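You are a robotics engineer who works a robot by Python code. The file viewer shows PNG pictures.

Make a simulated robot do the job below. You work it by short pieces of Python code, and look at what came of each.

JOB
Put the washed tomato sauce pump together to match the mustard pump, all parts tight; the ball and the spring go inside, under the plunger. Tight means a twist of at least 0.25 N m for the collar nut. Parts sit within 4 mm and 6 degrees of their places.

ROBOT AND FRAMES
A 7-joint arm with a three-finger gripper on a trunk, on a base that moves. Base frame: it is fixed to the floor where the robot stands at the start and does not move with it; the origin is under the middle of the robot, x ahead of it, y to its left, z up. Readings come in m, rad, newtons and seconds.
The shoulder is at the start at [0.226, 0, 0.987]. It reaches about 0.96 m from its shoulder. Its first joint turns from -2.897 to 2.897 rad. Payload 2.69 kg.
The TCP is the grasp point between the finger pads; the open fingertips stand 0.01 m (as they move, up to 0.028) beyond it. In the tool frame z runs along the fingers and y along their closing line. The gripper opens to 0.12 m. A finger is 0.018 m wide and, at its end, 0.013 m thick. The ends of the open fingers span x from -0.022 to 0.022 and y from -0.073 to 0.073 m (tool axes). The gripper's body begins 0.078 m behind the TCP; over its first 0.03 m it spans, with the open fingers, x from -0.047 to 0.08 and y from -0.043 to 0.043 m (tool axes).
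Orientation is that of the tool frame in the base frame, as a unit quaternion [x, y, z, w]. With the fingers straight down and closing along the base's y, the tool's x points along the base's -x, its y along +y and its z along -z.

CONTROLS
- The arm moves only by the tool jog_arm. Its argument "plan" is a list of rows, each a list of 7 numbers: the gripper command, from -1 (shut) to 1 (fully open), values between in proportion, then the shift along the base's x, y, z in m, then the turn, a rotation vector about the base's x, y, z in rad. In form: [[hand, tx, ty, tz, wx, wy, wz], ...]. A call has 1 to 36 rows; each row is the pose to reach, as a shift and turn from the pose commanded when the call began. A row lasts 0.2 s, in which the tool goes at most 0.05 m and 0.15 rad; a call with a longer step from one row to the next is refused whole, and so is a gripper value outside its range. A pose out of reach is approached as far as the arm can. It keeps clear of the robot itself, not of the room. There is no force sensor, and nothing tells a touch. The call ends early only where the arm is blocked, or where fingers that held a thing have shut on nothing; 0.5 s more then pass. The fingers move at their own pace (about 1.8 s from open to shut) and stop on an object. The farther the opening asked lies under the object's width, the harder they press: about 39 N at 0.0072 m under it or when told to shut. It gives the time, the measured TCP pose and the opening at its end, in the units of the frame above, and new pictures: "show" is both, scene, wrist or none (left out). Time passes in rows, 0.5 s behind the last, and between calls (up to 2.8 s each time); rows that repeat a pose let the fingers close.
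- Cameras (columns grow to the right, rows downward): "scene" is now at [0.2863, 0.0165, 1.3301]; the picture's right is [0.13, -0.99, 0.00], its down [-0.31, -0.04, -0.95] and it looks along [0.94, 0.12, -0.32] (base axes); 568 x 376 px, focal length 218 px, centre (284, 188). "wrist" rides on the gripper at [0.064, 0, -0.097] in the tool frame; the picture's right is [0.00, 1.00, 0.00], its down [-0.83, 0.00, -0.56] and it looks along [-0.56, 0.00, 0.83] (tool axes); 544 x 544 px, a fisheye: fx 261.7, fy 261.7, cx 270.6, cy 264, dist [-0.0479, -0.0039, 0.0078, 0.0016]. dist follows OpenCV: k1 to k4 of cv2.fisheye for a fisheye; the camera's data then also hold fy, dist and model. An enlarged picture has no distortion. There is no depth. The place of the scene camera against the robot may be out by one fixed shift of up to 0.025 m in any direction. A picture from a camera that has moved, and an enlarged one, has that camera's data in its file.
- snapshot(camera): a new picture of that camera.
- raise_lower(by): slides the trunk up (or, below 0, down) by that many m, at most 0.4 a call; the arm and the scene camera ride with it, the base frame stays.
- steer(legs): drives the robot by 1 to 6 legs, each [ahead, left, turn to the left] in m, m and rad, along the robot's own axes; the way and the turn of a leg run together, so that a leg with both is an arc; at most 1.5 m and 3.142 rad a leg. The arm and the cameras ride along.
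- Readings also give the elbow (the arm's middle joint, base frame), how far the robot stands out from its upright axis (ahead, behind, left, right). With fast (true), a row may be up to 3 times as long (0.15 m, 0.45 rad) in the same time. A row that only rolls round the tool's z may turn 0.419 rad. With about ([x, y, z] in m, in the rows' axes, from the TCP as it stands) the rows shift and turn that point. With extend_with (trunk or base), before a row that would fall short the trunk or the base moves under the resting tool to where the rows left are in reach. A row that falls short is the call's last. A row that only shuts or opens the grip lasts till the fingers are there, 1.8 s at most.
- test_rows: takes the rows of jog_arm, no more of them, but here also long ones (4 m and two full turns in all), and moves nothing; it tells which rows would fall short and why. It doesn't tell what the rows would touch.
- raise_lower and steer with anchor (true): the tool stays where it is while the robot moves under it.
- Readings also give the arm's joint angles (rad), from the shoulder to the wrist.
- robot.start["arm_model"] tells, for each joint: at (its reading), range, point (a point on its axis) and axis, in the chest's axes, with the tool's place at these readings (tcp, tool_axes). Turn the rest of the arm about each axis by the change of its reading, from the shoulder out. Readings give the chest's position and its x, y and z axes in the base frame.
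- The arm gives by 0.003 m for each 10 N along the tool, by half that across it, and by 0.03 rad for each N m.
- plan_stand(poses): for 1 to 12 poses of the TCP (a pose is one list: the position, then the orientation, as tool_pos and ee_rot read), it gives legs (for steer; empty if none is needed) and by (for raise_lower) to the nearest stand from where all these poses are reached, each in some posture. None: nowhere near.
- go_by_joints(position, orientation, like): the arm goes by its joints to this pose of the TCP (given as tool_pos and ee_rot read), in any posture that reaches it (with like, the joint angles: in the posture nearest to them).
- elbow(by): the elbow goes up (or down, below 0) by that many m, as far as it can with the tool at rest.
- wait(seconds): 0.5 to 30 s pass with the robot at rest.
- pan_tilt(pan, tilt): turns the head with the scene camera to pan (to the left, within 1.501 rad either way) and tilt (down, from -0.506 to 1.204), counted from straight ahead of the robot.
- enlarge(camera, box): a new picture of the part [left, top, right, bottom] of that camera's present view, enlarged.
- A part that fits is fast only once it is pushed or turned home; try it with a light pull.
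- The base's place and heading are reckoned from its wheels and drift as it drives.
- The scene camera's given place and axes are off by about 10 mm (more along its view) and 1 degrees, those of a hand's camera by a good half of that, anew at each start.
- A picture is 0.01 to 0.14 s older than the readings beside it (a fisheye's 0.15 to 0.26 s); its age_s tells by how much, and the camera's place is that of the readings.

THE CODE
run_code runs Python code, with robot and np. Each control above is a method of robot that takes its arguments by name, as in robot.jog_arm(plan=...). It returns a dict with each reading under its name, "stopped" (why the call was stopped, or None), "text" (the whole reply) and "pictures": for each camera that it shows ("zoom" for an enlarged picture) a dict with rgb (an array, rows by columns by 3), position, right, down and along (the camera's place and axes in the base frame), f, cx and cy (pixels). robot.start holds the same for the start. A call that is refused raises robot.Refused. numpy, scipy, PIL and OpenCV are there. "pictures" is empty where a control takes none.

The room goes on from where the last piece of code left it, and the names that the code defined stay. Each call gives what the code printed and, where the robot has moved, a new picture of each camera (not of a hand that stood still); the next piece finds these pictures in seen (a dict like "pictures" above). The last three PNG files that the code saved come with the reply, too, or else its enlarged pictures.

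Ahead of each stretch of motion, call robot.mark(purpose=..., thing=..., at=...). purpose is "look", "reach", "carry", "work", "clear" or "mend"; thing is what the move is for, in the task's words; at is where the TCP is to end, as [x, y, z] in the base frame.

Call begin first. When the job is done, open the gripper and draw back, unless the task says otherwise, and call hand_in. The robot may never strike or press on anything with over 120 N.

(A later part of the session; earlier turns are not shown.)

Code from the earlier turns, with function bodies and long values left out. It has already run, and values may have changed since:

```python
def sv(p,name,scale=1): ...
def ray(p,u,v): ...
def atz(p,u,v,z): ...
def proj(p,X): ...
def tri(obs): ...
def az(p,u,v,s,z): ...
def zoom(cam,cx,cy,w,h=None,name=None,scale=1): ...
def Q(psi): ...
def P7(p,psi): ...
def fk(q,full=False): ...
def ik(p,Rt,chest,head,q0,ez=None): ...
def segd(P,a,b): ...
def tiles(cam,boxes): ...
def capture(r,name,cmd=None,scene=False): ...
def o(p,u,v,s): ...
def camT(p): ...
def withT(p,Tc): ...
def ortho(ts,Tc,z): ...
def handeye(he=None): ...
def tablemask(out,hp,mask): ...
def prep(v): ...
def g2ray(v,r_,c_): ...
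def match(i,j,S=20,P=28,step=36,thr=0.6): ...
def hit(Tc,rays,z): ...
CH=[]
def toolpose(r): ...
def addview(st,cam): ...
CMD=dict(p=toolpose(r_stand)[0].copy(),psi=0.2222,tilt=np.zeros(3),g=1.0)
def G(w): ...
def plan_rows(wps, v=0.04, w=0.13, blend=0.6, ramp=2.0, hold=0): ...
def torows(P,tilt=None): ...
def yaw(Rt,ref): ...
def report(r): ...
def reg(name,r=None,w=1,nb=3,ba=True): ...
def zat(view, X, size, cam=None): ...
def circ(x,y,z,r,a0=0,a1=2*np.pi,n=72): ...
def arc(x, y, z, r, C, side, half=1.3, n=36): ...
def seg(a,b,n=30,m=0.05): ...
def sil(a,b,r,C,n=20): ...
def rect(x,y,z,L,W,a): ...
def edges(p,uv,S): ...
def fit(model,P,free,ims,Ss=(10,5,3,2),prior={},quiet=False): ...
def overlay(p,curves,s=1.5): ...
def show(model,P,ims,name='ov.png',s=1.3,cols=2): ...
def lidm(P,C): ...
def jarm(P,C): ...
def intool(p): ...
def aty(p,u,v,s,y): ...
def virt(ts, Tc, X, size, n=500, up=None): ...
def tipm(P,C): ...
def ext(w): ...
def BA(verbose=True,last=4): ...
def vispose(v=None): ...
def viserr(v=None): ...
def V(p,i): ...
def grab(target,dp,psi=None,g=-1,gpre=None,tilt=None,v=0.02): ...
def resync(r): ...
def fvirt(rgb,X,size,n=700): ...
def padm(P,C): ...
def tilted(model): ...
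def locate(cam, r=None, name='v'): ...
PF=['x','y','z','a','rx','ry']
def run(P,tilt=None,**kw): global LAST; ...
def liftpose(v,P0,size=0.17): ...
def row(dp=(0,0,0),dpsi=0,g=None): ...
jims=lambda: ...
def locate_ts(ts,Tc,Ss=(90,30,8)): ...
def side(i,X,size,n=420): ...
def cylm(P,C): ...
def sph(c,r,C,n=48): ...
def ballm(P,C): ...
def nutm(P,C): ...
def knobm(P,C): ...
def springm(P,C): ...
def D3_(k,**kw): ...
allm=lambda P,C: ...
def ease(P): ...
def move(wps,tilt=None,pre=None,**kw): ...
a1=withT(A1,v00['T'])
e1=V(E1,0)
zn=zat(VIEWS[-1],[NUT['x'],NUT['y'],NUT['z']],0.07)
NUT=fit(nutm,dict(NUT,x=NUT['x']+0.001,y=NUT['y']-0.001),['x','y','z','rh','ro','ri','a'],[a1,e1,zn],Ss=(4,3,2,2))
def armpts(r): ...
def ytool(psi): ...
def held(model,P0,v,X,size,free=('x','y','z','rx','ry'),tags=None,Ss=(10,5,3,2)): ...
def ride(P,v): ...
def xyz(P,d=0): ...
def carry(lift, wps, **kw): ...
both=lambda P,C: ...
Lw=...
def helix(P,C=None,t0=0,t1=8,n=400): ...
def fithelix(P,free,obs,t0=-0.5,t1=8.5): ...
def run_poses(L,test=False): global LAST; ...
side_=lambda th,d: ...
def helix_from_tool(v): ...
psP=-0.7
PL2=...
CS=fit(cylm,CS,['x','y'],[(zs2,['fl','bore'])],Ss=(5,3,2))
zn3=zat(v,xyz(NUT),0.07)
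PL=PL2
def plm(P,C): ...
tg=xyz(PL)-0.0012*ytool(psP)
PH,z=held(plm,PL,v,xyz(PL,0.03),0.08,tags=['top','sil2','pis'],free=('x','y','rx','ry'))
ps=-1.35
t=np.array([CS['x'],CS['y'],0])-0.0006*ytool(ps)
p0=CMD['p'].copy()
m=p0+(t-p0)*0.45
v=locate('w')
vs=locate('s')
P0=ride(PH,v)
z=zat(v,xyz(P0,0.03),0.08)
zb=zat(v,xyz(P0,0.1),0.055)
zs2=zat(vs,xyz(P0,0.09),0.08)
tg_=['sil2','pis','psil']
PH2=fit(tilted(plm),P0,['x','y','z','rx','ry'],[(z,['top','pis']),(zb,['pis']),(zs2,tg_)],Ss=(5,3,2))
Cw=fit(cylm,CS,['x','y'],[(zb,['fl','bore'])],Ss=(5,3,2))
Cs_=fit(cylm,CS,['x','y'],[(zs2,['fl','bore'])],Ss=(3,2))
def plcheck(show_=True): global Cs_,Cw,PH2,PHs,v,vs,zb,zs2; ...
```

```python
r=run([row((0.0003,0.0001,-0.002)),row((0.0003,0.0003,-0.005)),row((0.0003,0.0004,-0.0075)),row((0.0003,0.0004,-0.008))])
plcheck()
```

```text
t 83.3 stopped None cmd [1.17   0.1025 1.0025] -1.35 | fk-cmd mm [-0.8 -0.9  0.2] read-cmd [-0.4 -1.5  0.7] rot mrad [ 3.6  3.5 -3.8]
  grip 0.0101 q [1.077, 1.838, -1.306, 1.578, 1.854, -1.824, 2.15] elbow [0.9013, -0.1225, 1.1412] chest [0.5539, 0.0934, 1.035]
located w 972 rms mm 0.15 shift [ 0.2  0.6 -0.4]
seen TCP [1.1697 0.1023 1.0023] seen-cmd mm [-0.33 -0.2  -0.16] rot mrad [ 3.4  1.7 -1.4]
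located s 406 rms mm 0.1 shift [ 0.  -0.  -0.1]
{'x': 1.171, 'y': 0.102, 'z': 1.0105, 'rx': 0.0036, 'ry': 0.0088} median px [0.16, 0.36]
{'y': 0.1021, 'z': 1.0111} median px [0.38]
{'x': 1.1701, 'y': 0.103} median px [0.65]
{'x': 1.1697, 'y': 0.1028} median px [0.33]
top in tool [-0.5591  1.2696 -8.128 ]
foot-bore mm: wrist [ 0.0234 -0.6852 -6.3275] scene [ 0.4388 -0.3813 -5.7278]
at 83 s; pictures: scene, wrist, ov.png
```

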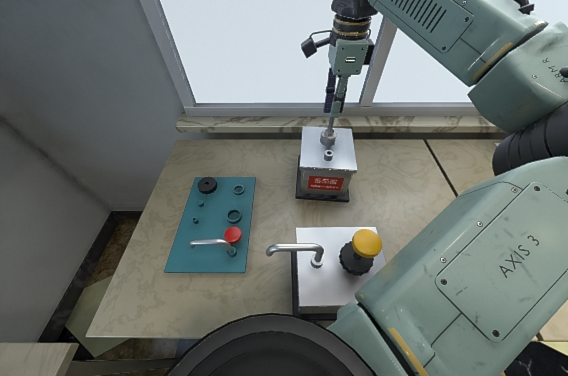

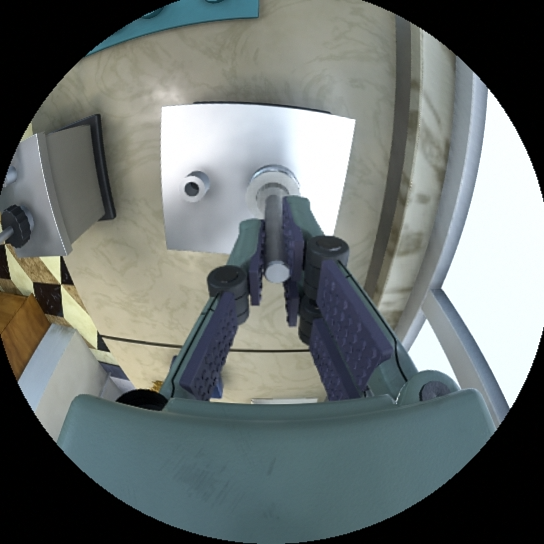

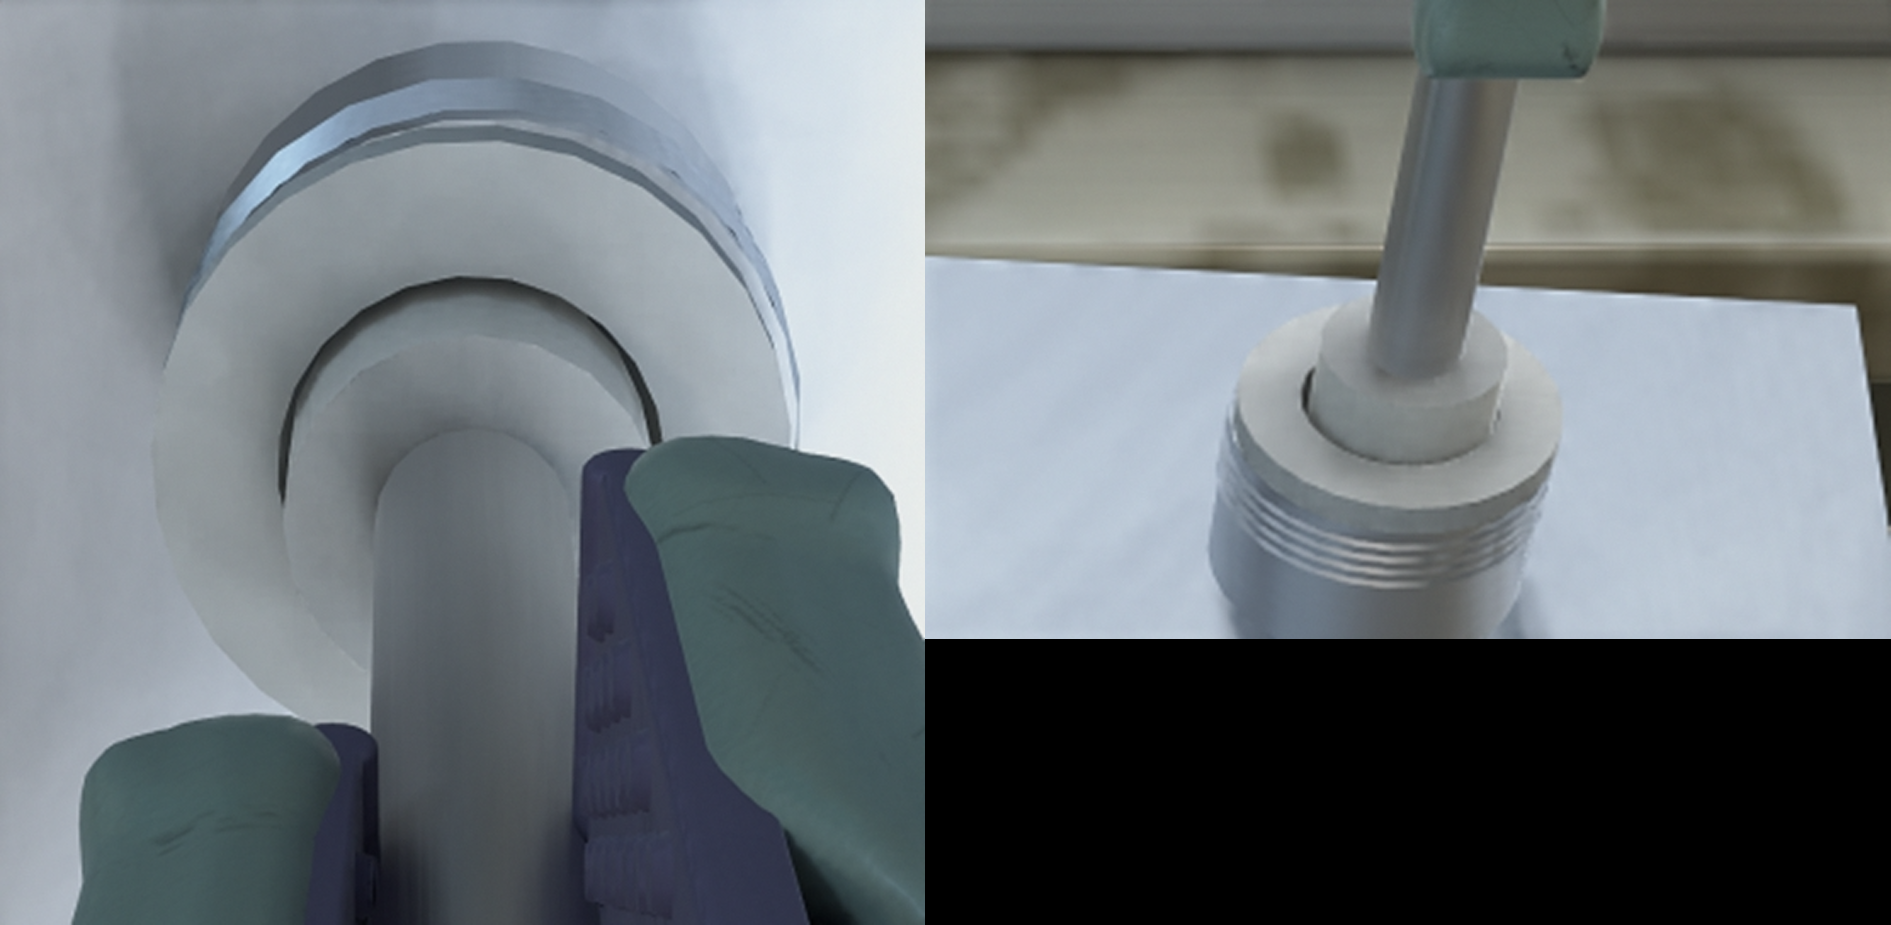

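```python
p0=CMD['p'].copy()
r=move([(p0+[-0.0001,0.0004,-0.005],ps,-1),([p0[0]-0.0002,p0[1]+0.0005,0.958],ps,-1)],v=0.008)
v=locate('w');viserr(v);P0=ride(PH,v)
PH3,z=held(plm,P0,v,xyz(P0,0.02),0.08,tags=['top'],free='xyz');zs2=zat(vs,[CS['x'],CS['y'],0.93],0.08)
show(lambda P,C:tilted(plm)(P,C)[:1]+cylm(CS,C)[:2],PH3,[z,zs2],s=1.4)
```

```text
t 85.2 stopped None cmd [1.1698 0.103  0.958 ] -1.35 | fk-cmd mm [-0.1 -0.6  0.1] read-cmd [ 1.3 -0.6  0.8] rot mrad [ 4.1  3.1 -5.1]
  grip 0.0101 q [1.093, 1.782, -1.36, 1.639, 1.805, -1.761, 2.169] elbow [0.9021, -0.1316, 1.1192] chest [0.5539, 0.0934, 1.0349]
located w 917 rms mm 0.18 shift [-0.1  0.8  1.1]
seen TCP [1.1699 0.1033 0.9592] seen-cmd mm [0.14 0.3  1.16] rot mrad [ 3.8  1.8 -1.6]
{'x': 1.1713, 'y': 0.1031, 'z': 0.9676} median px [0.23]
in tool mm [-0.43  1.27 -8.45] axis mrad [    1.4     5.8 -1000. ]
at 85 s; pictures: scene, wrist, ov.png
```

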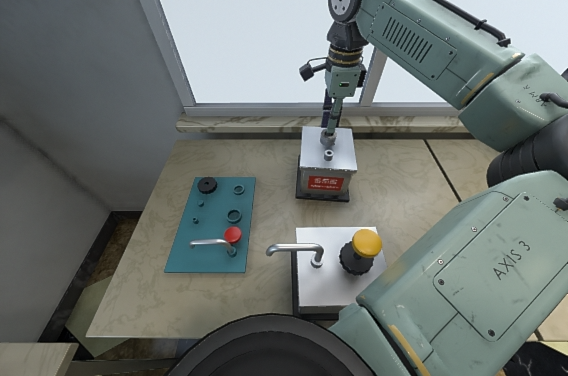

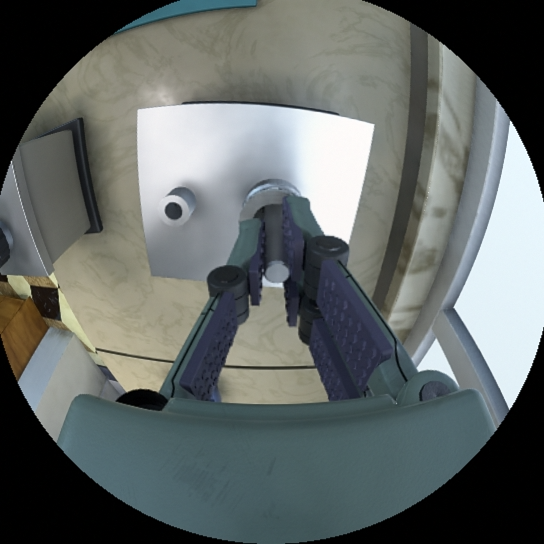

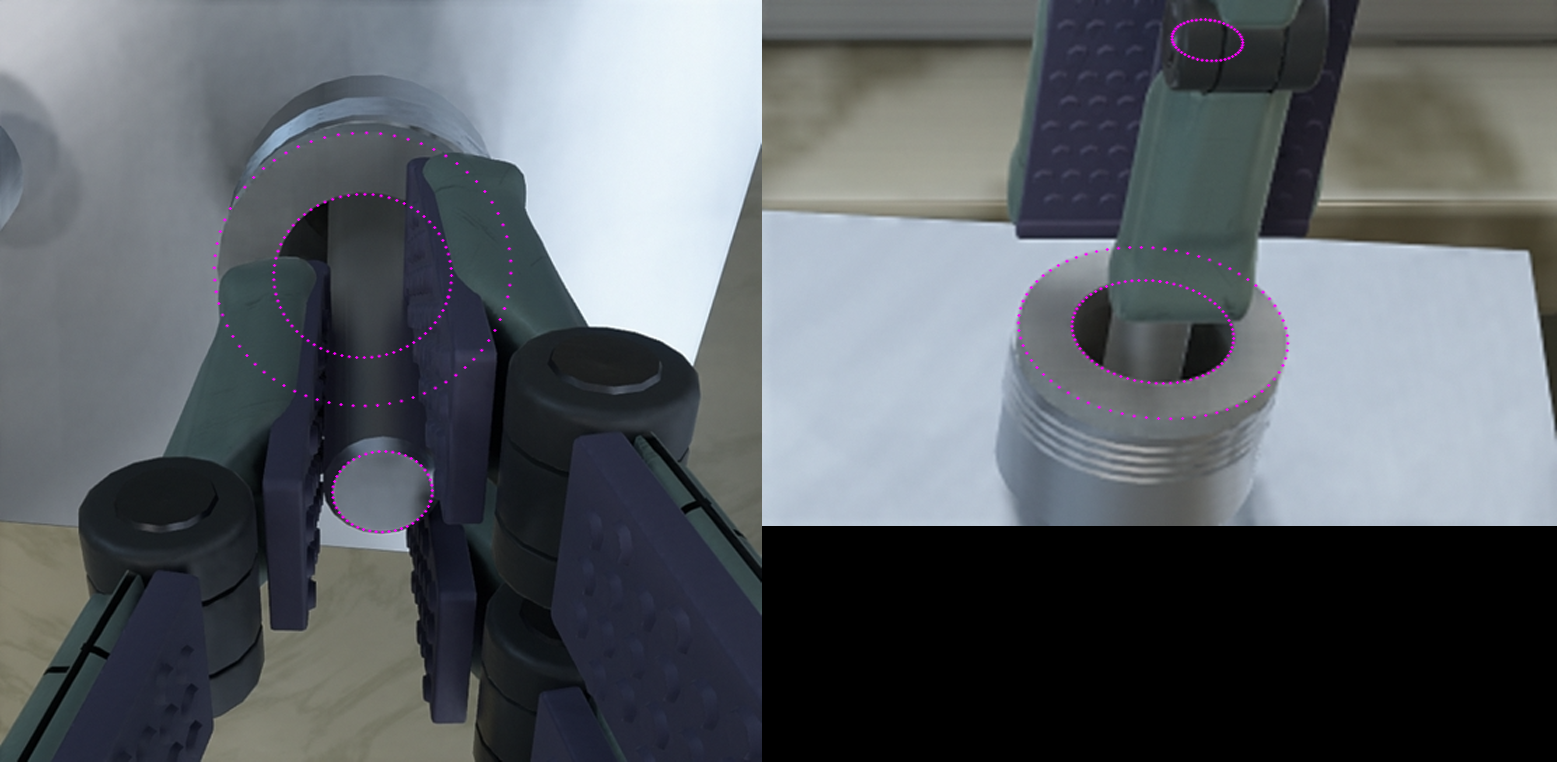

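```python
robot.mark(purpose='clear',thing='plunger',at=list(CMD['p']-[0,0,0.002]))
r=run([row((0,0,-0.002)),row((0,0,-0.002),g=G(0.024))])
v=locate('w');viserr(v)
z=zat(v,[CS['x'],CS['y'],0.945],0.08);zs2=zat(vs,[CS['x'],CS['y'],0.93],0.08)
PS=dict(PH3,z=0.964,x=1.170)
show(lambda P,C:tilted(plm)(P,C)[:3]+cylm(CS,C)[:2],PS,[z,zs2],s=1.4)
```

```text
t 86.1 stopped None cmd [1.1698 0.103  0.956 ] -1.35 | fk-cmd mm [ 0.1 -0.3  0.8] read-cmd [-0.4  0.4  1.4] rot mrad [ 2.9  0.9 -3.2]
  grip 0.0238 q [1.093, 1.78, -1.361, 1.642, 1.801, -1.759, 2.169] elbow [0.9049, -0.1302, 1.1174] chest [0.5539, 0.0934, 1.0349]
located w 916 rms mm 0.18 shift [ 0.1  0.4 -1.1]
seen TCP [1.17   0.1033 0.9556] seen-cmd mm [ 0.19  0.27 -0.39] rot mrad [ 3.8  1.3 -1.7]
at 86 s; pictures: scene, wrist, ov.png
```

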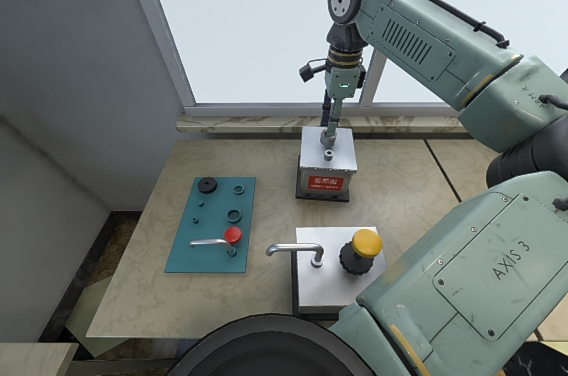

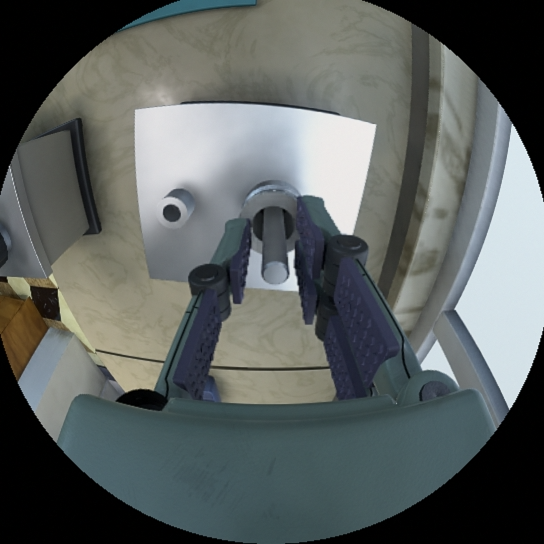

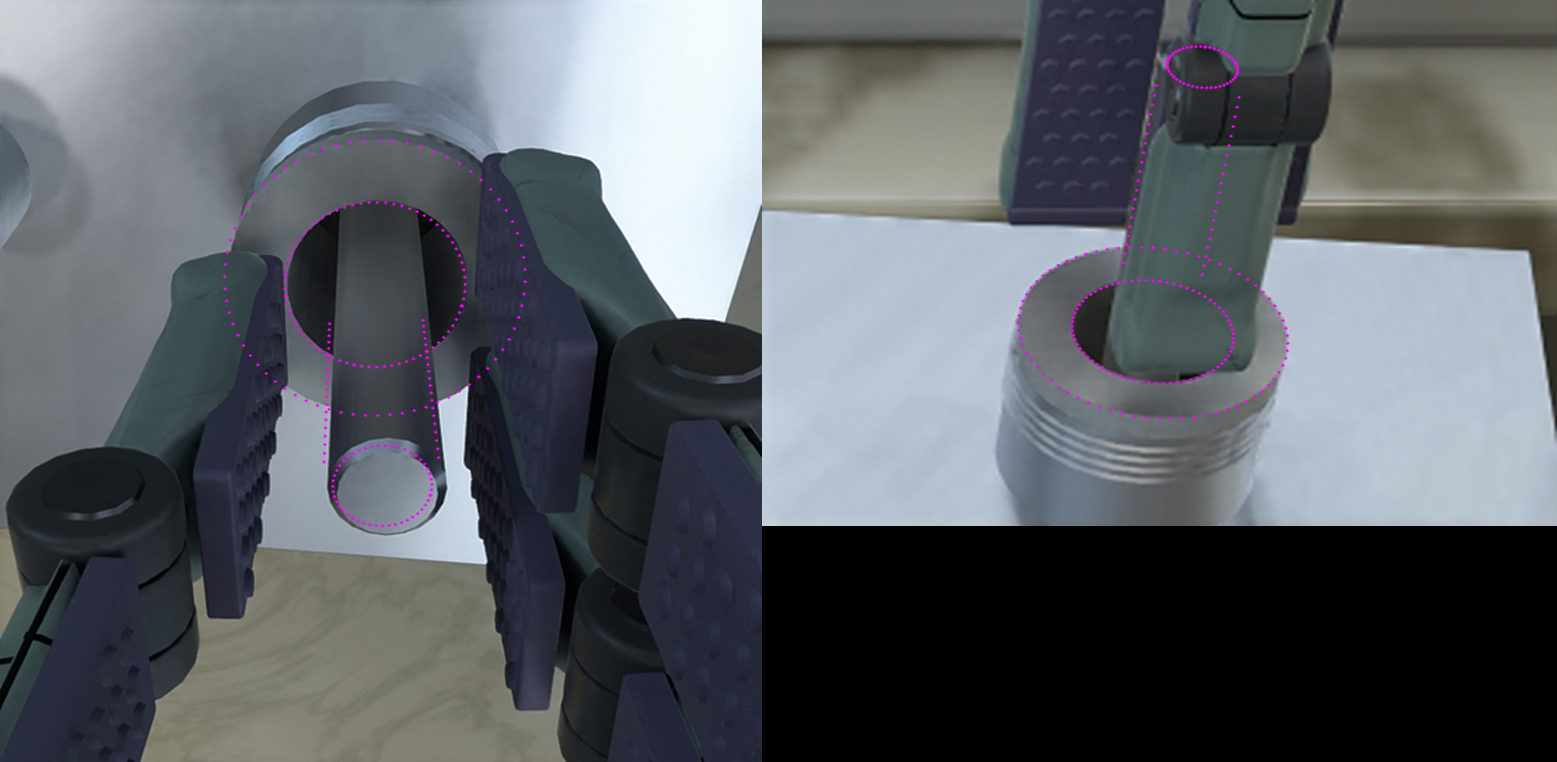

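```python
PS=fit(tilted(plm),dict(PS,x=1.1706,z=0.9655,rx=0,ry=0),['x','y','z','ry'],[(z,['top','sil'])],Ss=(6,4,2))
Cw=fit(cylm,CS,['x','y'],[(z,['fl','bore'])],Ss=(5,3,2))
zl=zat(v,[1.15,0.1,0.89],0.17);zl2=zat(vs,[1.15,0.1,0.89],0.14)
LT=['e0','e1','e2','e3','si']
LS=fit(lidm,dict(Lw,x=1.170,rx=0,ry=0),['x','y','z','a'],[(zl,LT),(zl2,LT)],Ss=(6,4,3,2))
zrod=z
N1=fit(nutm,dict(NUT,z=0.7845,rh=0.0065),['x','y','z','rh'],[(zn,['hole']),(zn3,['hole']),(e1,['hole']),(a1,['hole'])],Ss=(4,3,2))
N1=fit(nutm,dict(N1,ro=0.0272,ri=0.0253),['ro','ri','a'],[(zn,['rim']),(zn3,['rim'])],Ss=(4,3,2))
show(nutm,N1,[zn,zn3],s=1.7)
```

```text
{'x': 1.1703, 'y': 0.1037, 'z': 0.966, 'ry': 0.0003} median px [0.2]
{'x': 1.1701, 'y': 0.103} median px [0.27]
{'x': 1.171, 'y': 0.1034, 'z': 0.8907, 'a': -3.0192} median px [0.32, 0.27]
{'x': 1.0396, 'y': 0.4266, 'z': 0.7839, 'rh': 0.0067} median px [0.08, 0.08, 0.25, 0.58]
{'ro': 0.0271, 'ri': 0.0252, 'a': 0.1958} median px [0.25, 0.15]
at 86 s; pictures: ov.png
```

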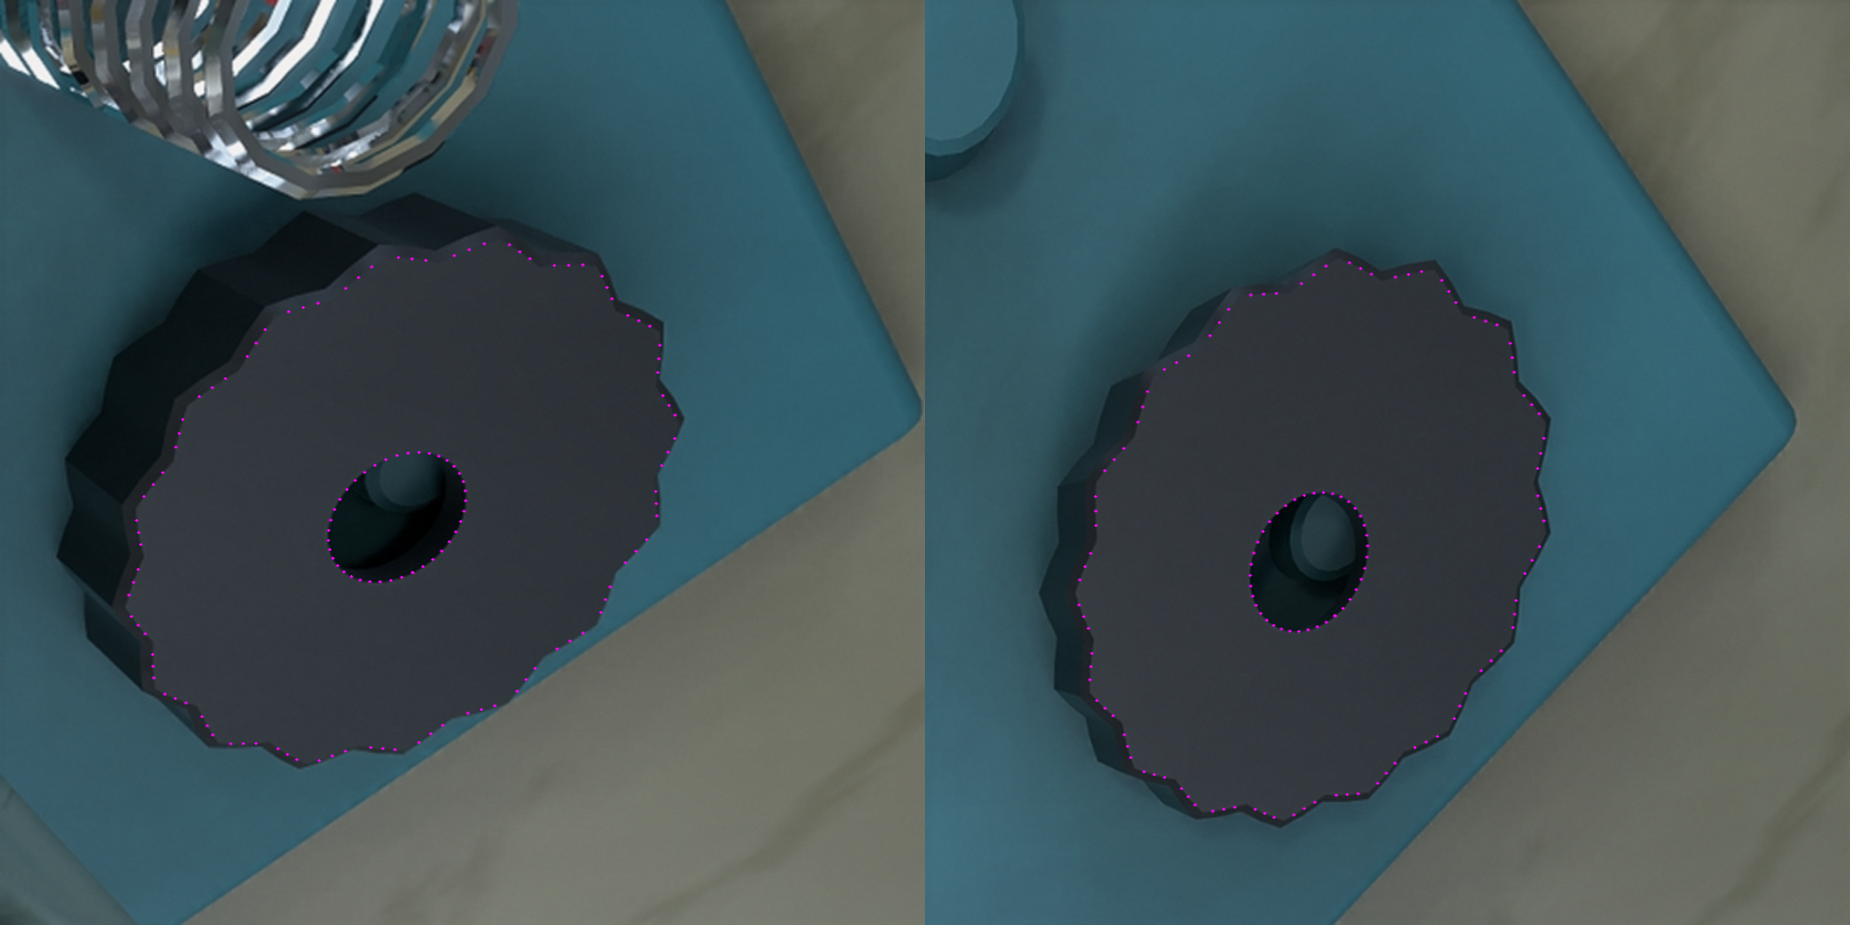

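```python
NUT=N1;psN=1.571;b=xyz(NUT)-0.0005*ytool(psN);g=G(0.074)
robot.mark(purpose='reach',thing='collar nut',at=[b[0],b[1],0.796])
p0=CMD['p'].copy()
r=move([([p0[0],p0[1],1.015],CMD['psi'],G(0.04)),([1.09,0.30,0.97],0.2,g),([b[0],b[1],0.875],psN-0.2,g),([b[0],b[1],0.82],psN,g)],v=0.028,w=0.135,ramp=2.5)
v=locate('w');dp,dr=viserr(v);vs=locate('s')
z=zat(v,xyz(NUT),0.08);N2=fit(nutm,NUT,['x','y','z','a'],[z],Ss=(4,3,2))
zs2=zat(vs,[CS['x'],CS['y'],0.935],0.09)
show(lambda P,C:nutm(N2,C)+tilted(plm)(PS,C)[:3],None,[z,zs2],s=1.4)
```

```text
t 91.9 stopped None cmd [1.0401 0.4266 0.82  ] 1.571 | fk-cmd mm [-0.   0.2  0.6] read-cmd [-0.3  0.5  1.2] rot mrad [-4.5 -1.6 -4. ]
  grip 0.074 q [0.452, 1.578, -1.522, 1.815, 1.588, -1.621, 0.019] elbow [1.0101, 0.0689, 1.0389] chest [0.5539, 0.0933, 1.0351]
located w 164 rms mm 0.11 shift [ 1.2 -1.   1. ]
seen TCP [1.0411 0.4258 0.8217] seen-cmd mm [ 0.97 -0.7   1.67] rot mrad [-3.5  1.1 -5. ]
located s 300 rms mm 0.09 shift [-0.  -0.1 -0.1]
{'x': 1.0397, 'y': 0.4264, 'z': 0.7843, 'a': 0.1963} median px [0.31]
at 92 s; pictures: scene, wrist, ov.png
```

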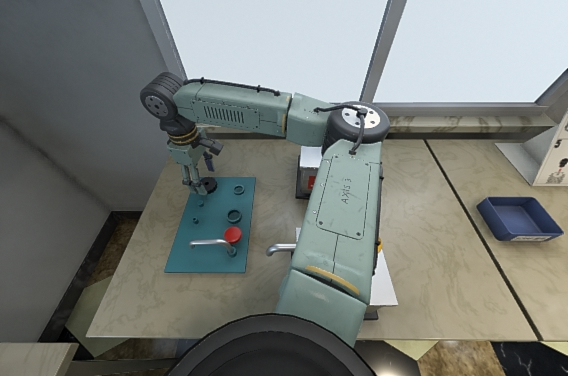

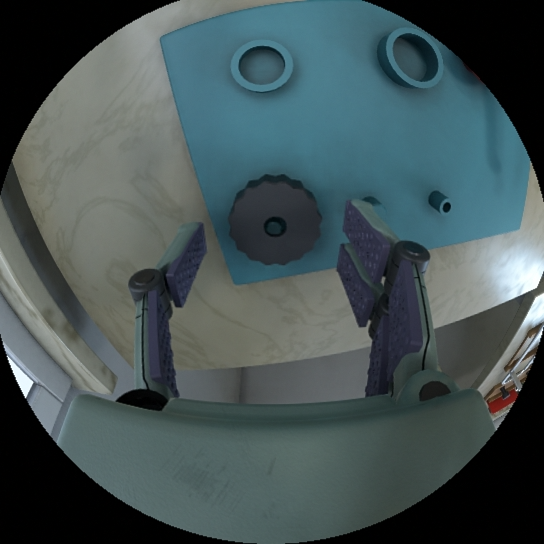

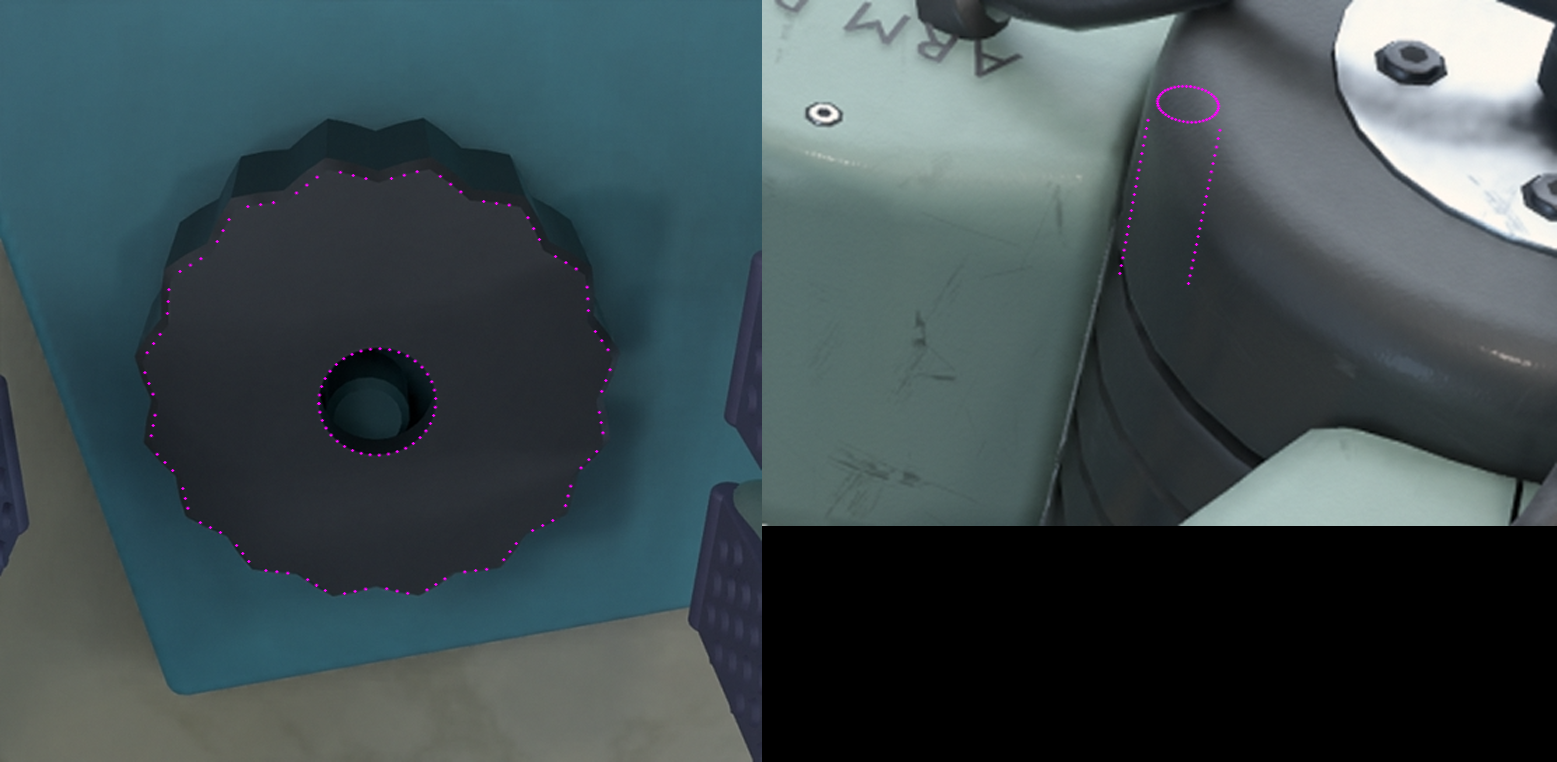

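```python
tg=xyz(N2)-0.0005*ytool(psN);tg[2]=0.7962
robot.mark(purpose='reach',thing='collar nut',at=list(tg))
r=robot.elbow(by=0.08);print(r['text']);CH.append(r);LAST=r;report(r)
v=locate('w');dp,dr=viserr(v)
```

```text
t: 93.0
tool_pos: [1.0399, 0.4267, 0.8211]
ee_rot: [0.708, -0.707, 0.0, -0.001]
grip_width: 0.074
joint angles: [0.443, 1.829, -1.721, 1.819, 1.789, -1.367, -0.017]
elbow: [0.9997, 0.0733, 1.1203]
trunk travel left (down, up): [-0.612, 0.001]
robot x, y, heading: [0.431, 0.0668, 0.229]
stands out: [0.731, 0.306, 0.306, 0.306]
chest position: [0.554, 0.0934, 1.0346]
chest axes: [[0.9753, 0.2207, -0.0002], [-0.2207, 0.9753, 0.0], [0.0002, 0.0, 1.0]]
head pan, tilt: [0.002, 0.901]
t 93.0 stopped None cmd [1.0401 0.4266 0.82  ] 1.571 | fk-cmd mm [-0.6 -0.2  0.4] read-cmd [-0.2  0.1  1.1] rot mrad [-0.5  0.1  2.5]
  grip 0.074 q [0.443, 1.829, -1.721, 1.819, 1.789, -1.367, -0.017] elbow [0.9997, 0.0733, 1.1203] chest [0.554, 0.0934, 1.0346]
located w 165 rms mm 0.11 shift [ 1.3 -1.  -0.1]
seen TCP [1.0408 0.4253 0.8203] seen-cmd mm [ 0.66 -1.24  0.27] rot mrad [-0.3 -1.2  5. ]
at 93 s; pictures: scene, wrist, 719_zoom.png, 720_zoom.png, 721_zoom.png
```

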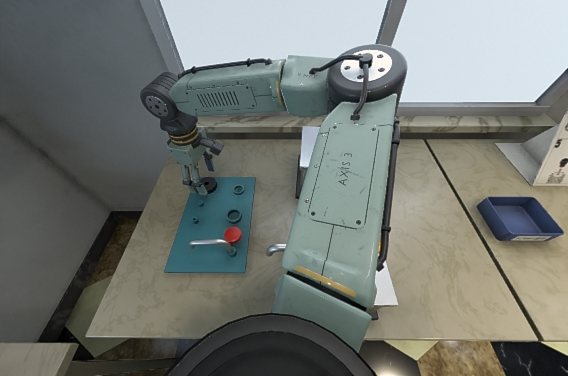

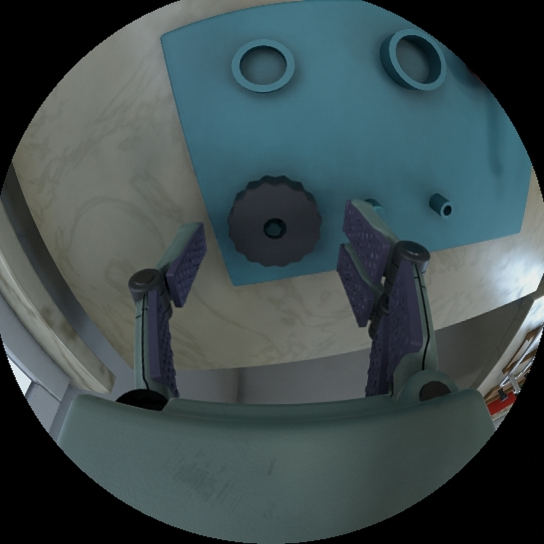

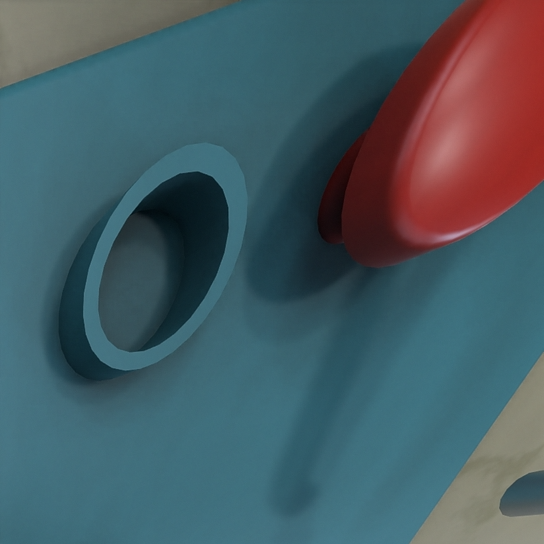

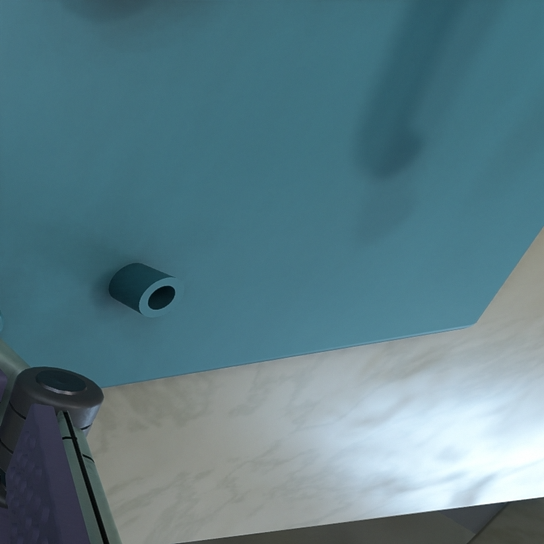

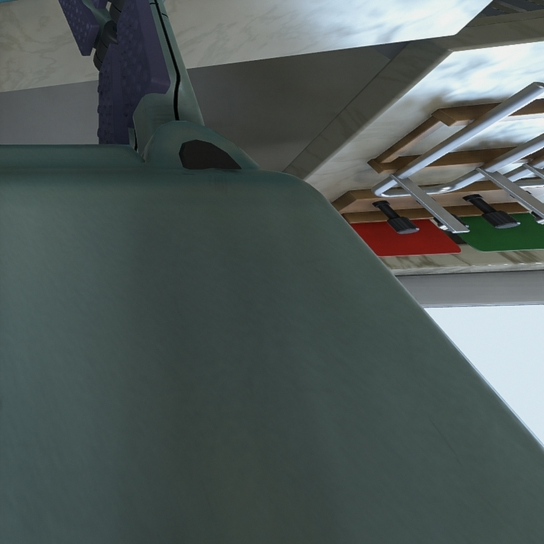

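```python
r=grab(tg,np.array([0.0007,-0.001,0.0]),gpre=G(0.066),v=0.009)
v=locate('w');dp,dr=viserr(v)
NH,z=held(nutm,N2,v,xyz(N2),0.08,free=PF,Ss=(8,4,3,2));show(tilted(nutm),NH,[z],s=1.6)
NH['_a']=NH['a']-yaw(vispose(v)[1],CMD['psi'])
```

```text
t 95.1 stopped None cmd [1.0395 0.4274 0.7962] 1.571 | fk-cmd mm [-0.5 -0.4  0.3] read-cmd [-0.2 -0.  -0.1] rot mrad [ 0.   1.5 -0.1]
  grip 0.054 q [0.435, 1.789, -1.751, 1.82, 1.744, -1.346, -0.003] elbow [1.0064, 0.0752, 1.1066] chest [0.5539, 0.0934, 1.0347]
located w 179 rms mm 0.13 shift [ 1.  -1.  -0.5]
seen TCP [1.0398 0.4261 0.7961] seen-cmd mm [ 0.38 -1.3  -0.05] rot mrad [ 0.8  2.7 -0. ]
{'x': 1.0395, 'y': 0.4266, 'z': 0.7839, 'a': 0.1959, 'rx': 0.0011, 'ry': -0.0008} median px [0.17]
in tool mm [-0.45  0.33 12.25] axis mrad [    0.3     3.4 -1000. ]
at 95 s; pictures: scene, wrist, ov.png
```

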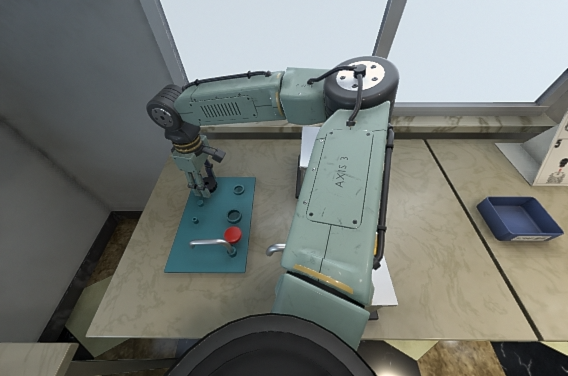

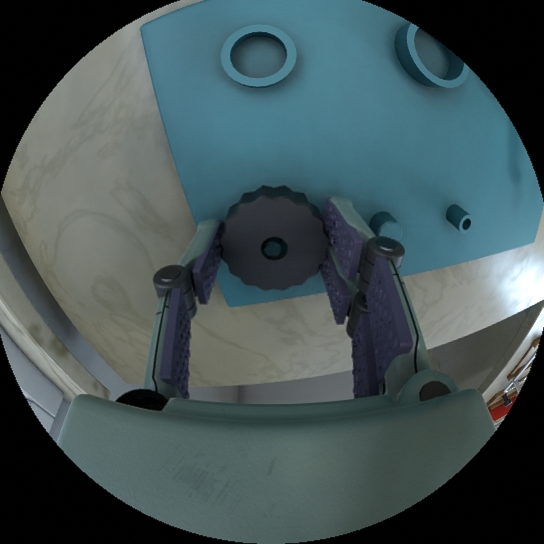

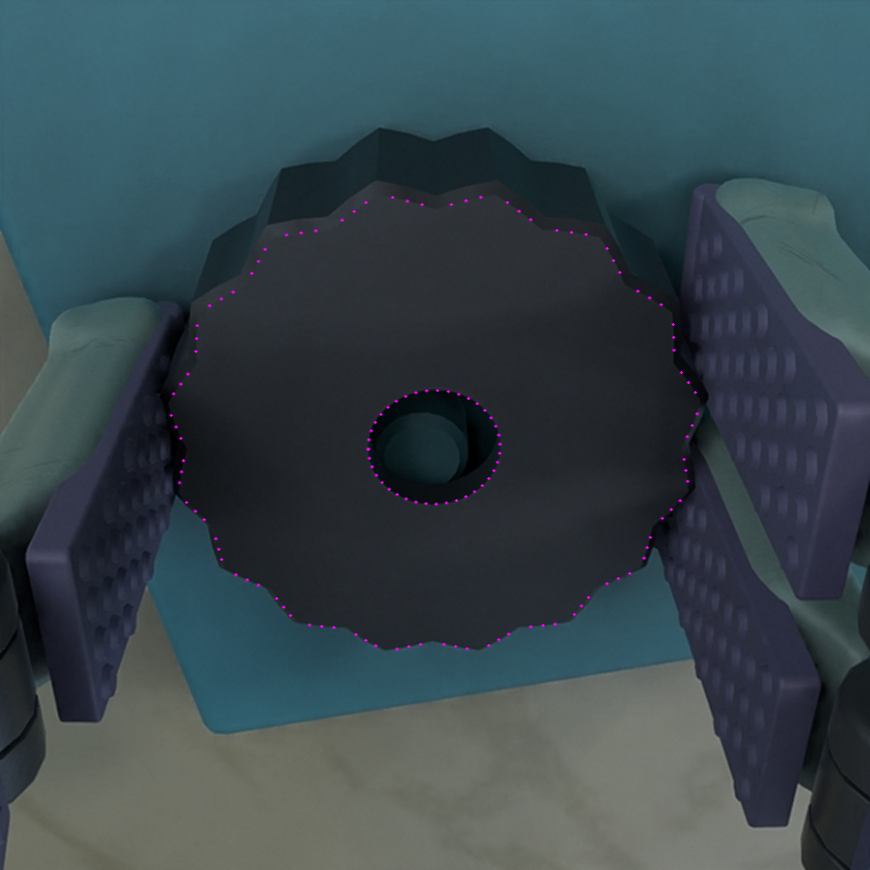

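```python
ps=3.55;t=np.array([1.1703,0.1036,0])-Q(ps).apply(NH['_t']*[1,1,0])
robot.mark(purpose='carry',thing='collar nut',at=[t[0],t[1],0.94])
p0=CMD['p'].copy();m=p0+(t-p0)*0.55
r=carry([0.002,0.006],[([p0[0],p0[1],0.845],psN,-1),([m[0],m[1],1.01],2.8,-1),([t[0],t[1],1.022],ps,-1),([t[0],t[1],0.9858],ps,-1)],v=0.028,w=0.125,ramp=3)
def nutcheck(rod=False):
    global v,vs,NH2,z,zs2,Lw
    v=locate('w');viserr(v);vs=locate('s');P0=ride(NH,v);P0['a']=NH['_a']+yaw(vispose(v)[1],CMD['psi'])
    NH2,z=held(nutm,P0,v,xyz(P0),0.075,free=PF,Ss=(8,4,3,2));print('slip in hand',round(NH2['a']-P0['a'],4))
    zs2=zat(vs,[CS['x'],CS['y'],min(0.94,NH2['z']-0.005)],0.09)
    zl=zat(v,[1.15,0.1,0.89],0.19);zl2=zat(vs,[1.15,0.1,0.89],0.14)
    Lw=fit(lidm,Lw,['x','y','z','a'],[(zl,LT),(zl2,LT)],Ss=(8,4,3,2))
Lw=dict(LS);nutcheck()
zh=zat(v,xyz(NH2),0.03)
show(lambda P,C:tilted(nutm)(NH2,C)+tilted(plm)(PS,C)[:5],None,[zh,zs2],s=1.6);show(None,None,[zh,z],'raw.png',s=1.4)
```

```text
t 100.3 stopped None cmd [1.1706 0.1041 0.9858] 3.55 | fk-cmd mm [-0.2 -0.5  0.7] read-cmd [1.  0.1 0.8] rot mrad [-4.3  1.5 -2.7]
  grip 0.054 q [1.066, 1.782, -1.292, 1.6, 1.796, -1.841, -2.731] elbow [0.9099, -0.1277, 1.1217] chest [0.5539, 0.0934, 1.0349]
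located w 795 rms mm 0.17 shift [1.1 0.5 0.3]
seen TCP [1.1716 0.1039 0.9868] seen-cmd mm [ 0.99 -0.18  0.98] rot mrad [-4.   1.2  0.7]
located s 402 rms mm 0.1 shift [-0.  -0.1 -0.2]
{'x': 1.1713, 'y': 0.1033, 'z': 0.9746, 'a': 2.1753, 'rx': -0.002, 'ry': 0.0042} median px [0.25]
in tool mm [-0.41  0.37 12.21] axis mrad [    2.     3. -1000.]
slip in hand -0.0003
{'x': 1.1711, 'y': 0.1034, 'z': 0.8905, 'a': -3.0187} median px [0.29, 0.29]
at 100 s; pictures: scene, wrist, ov.png, raw.png
```

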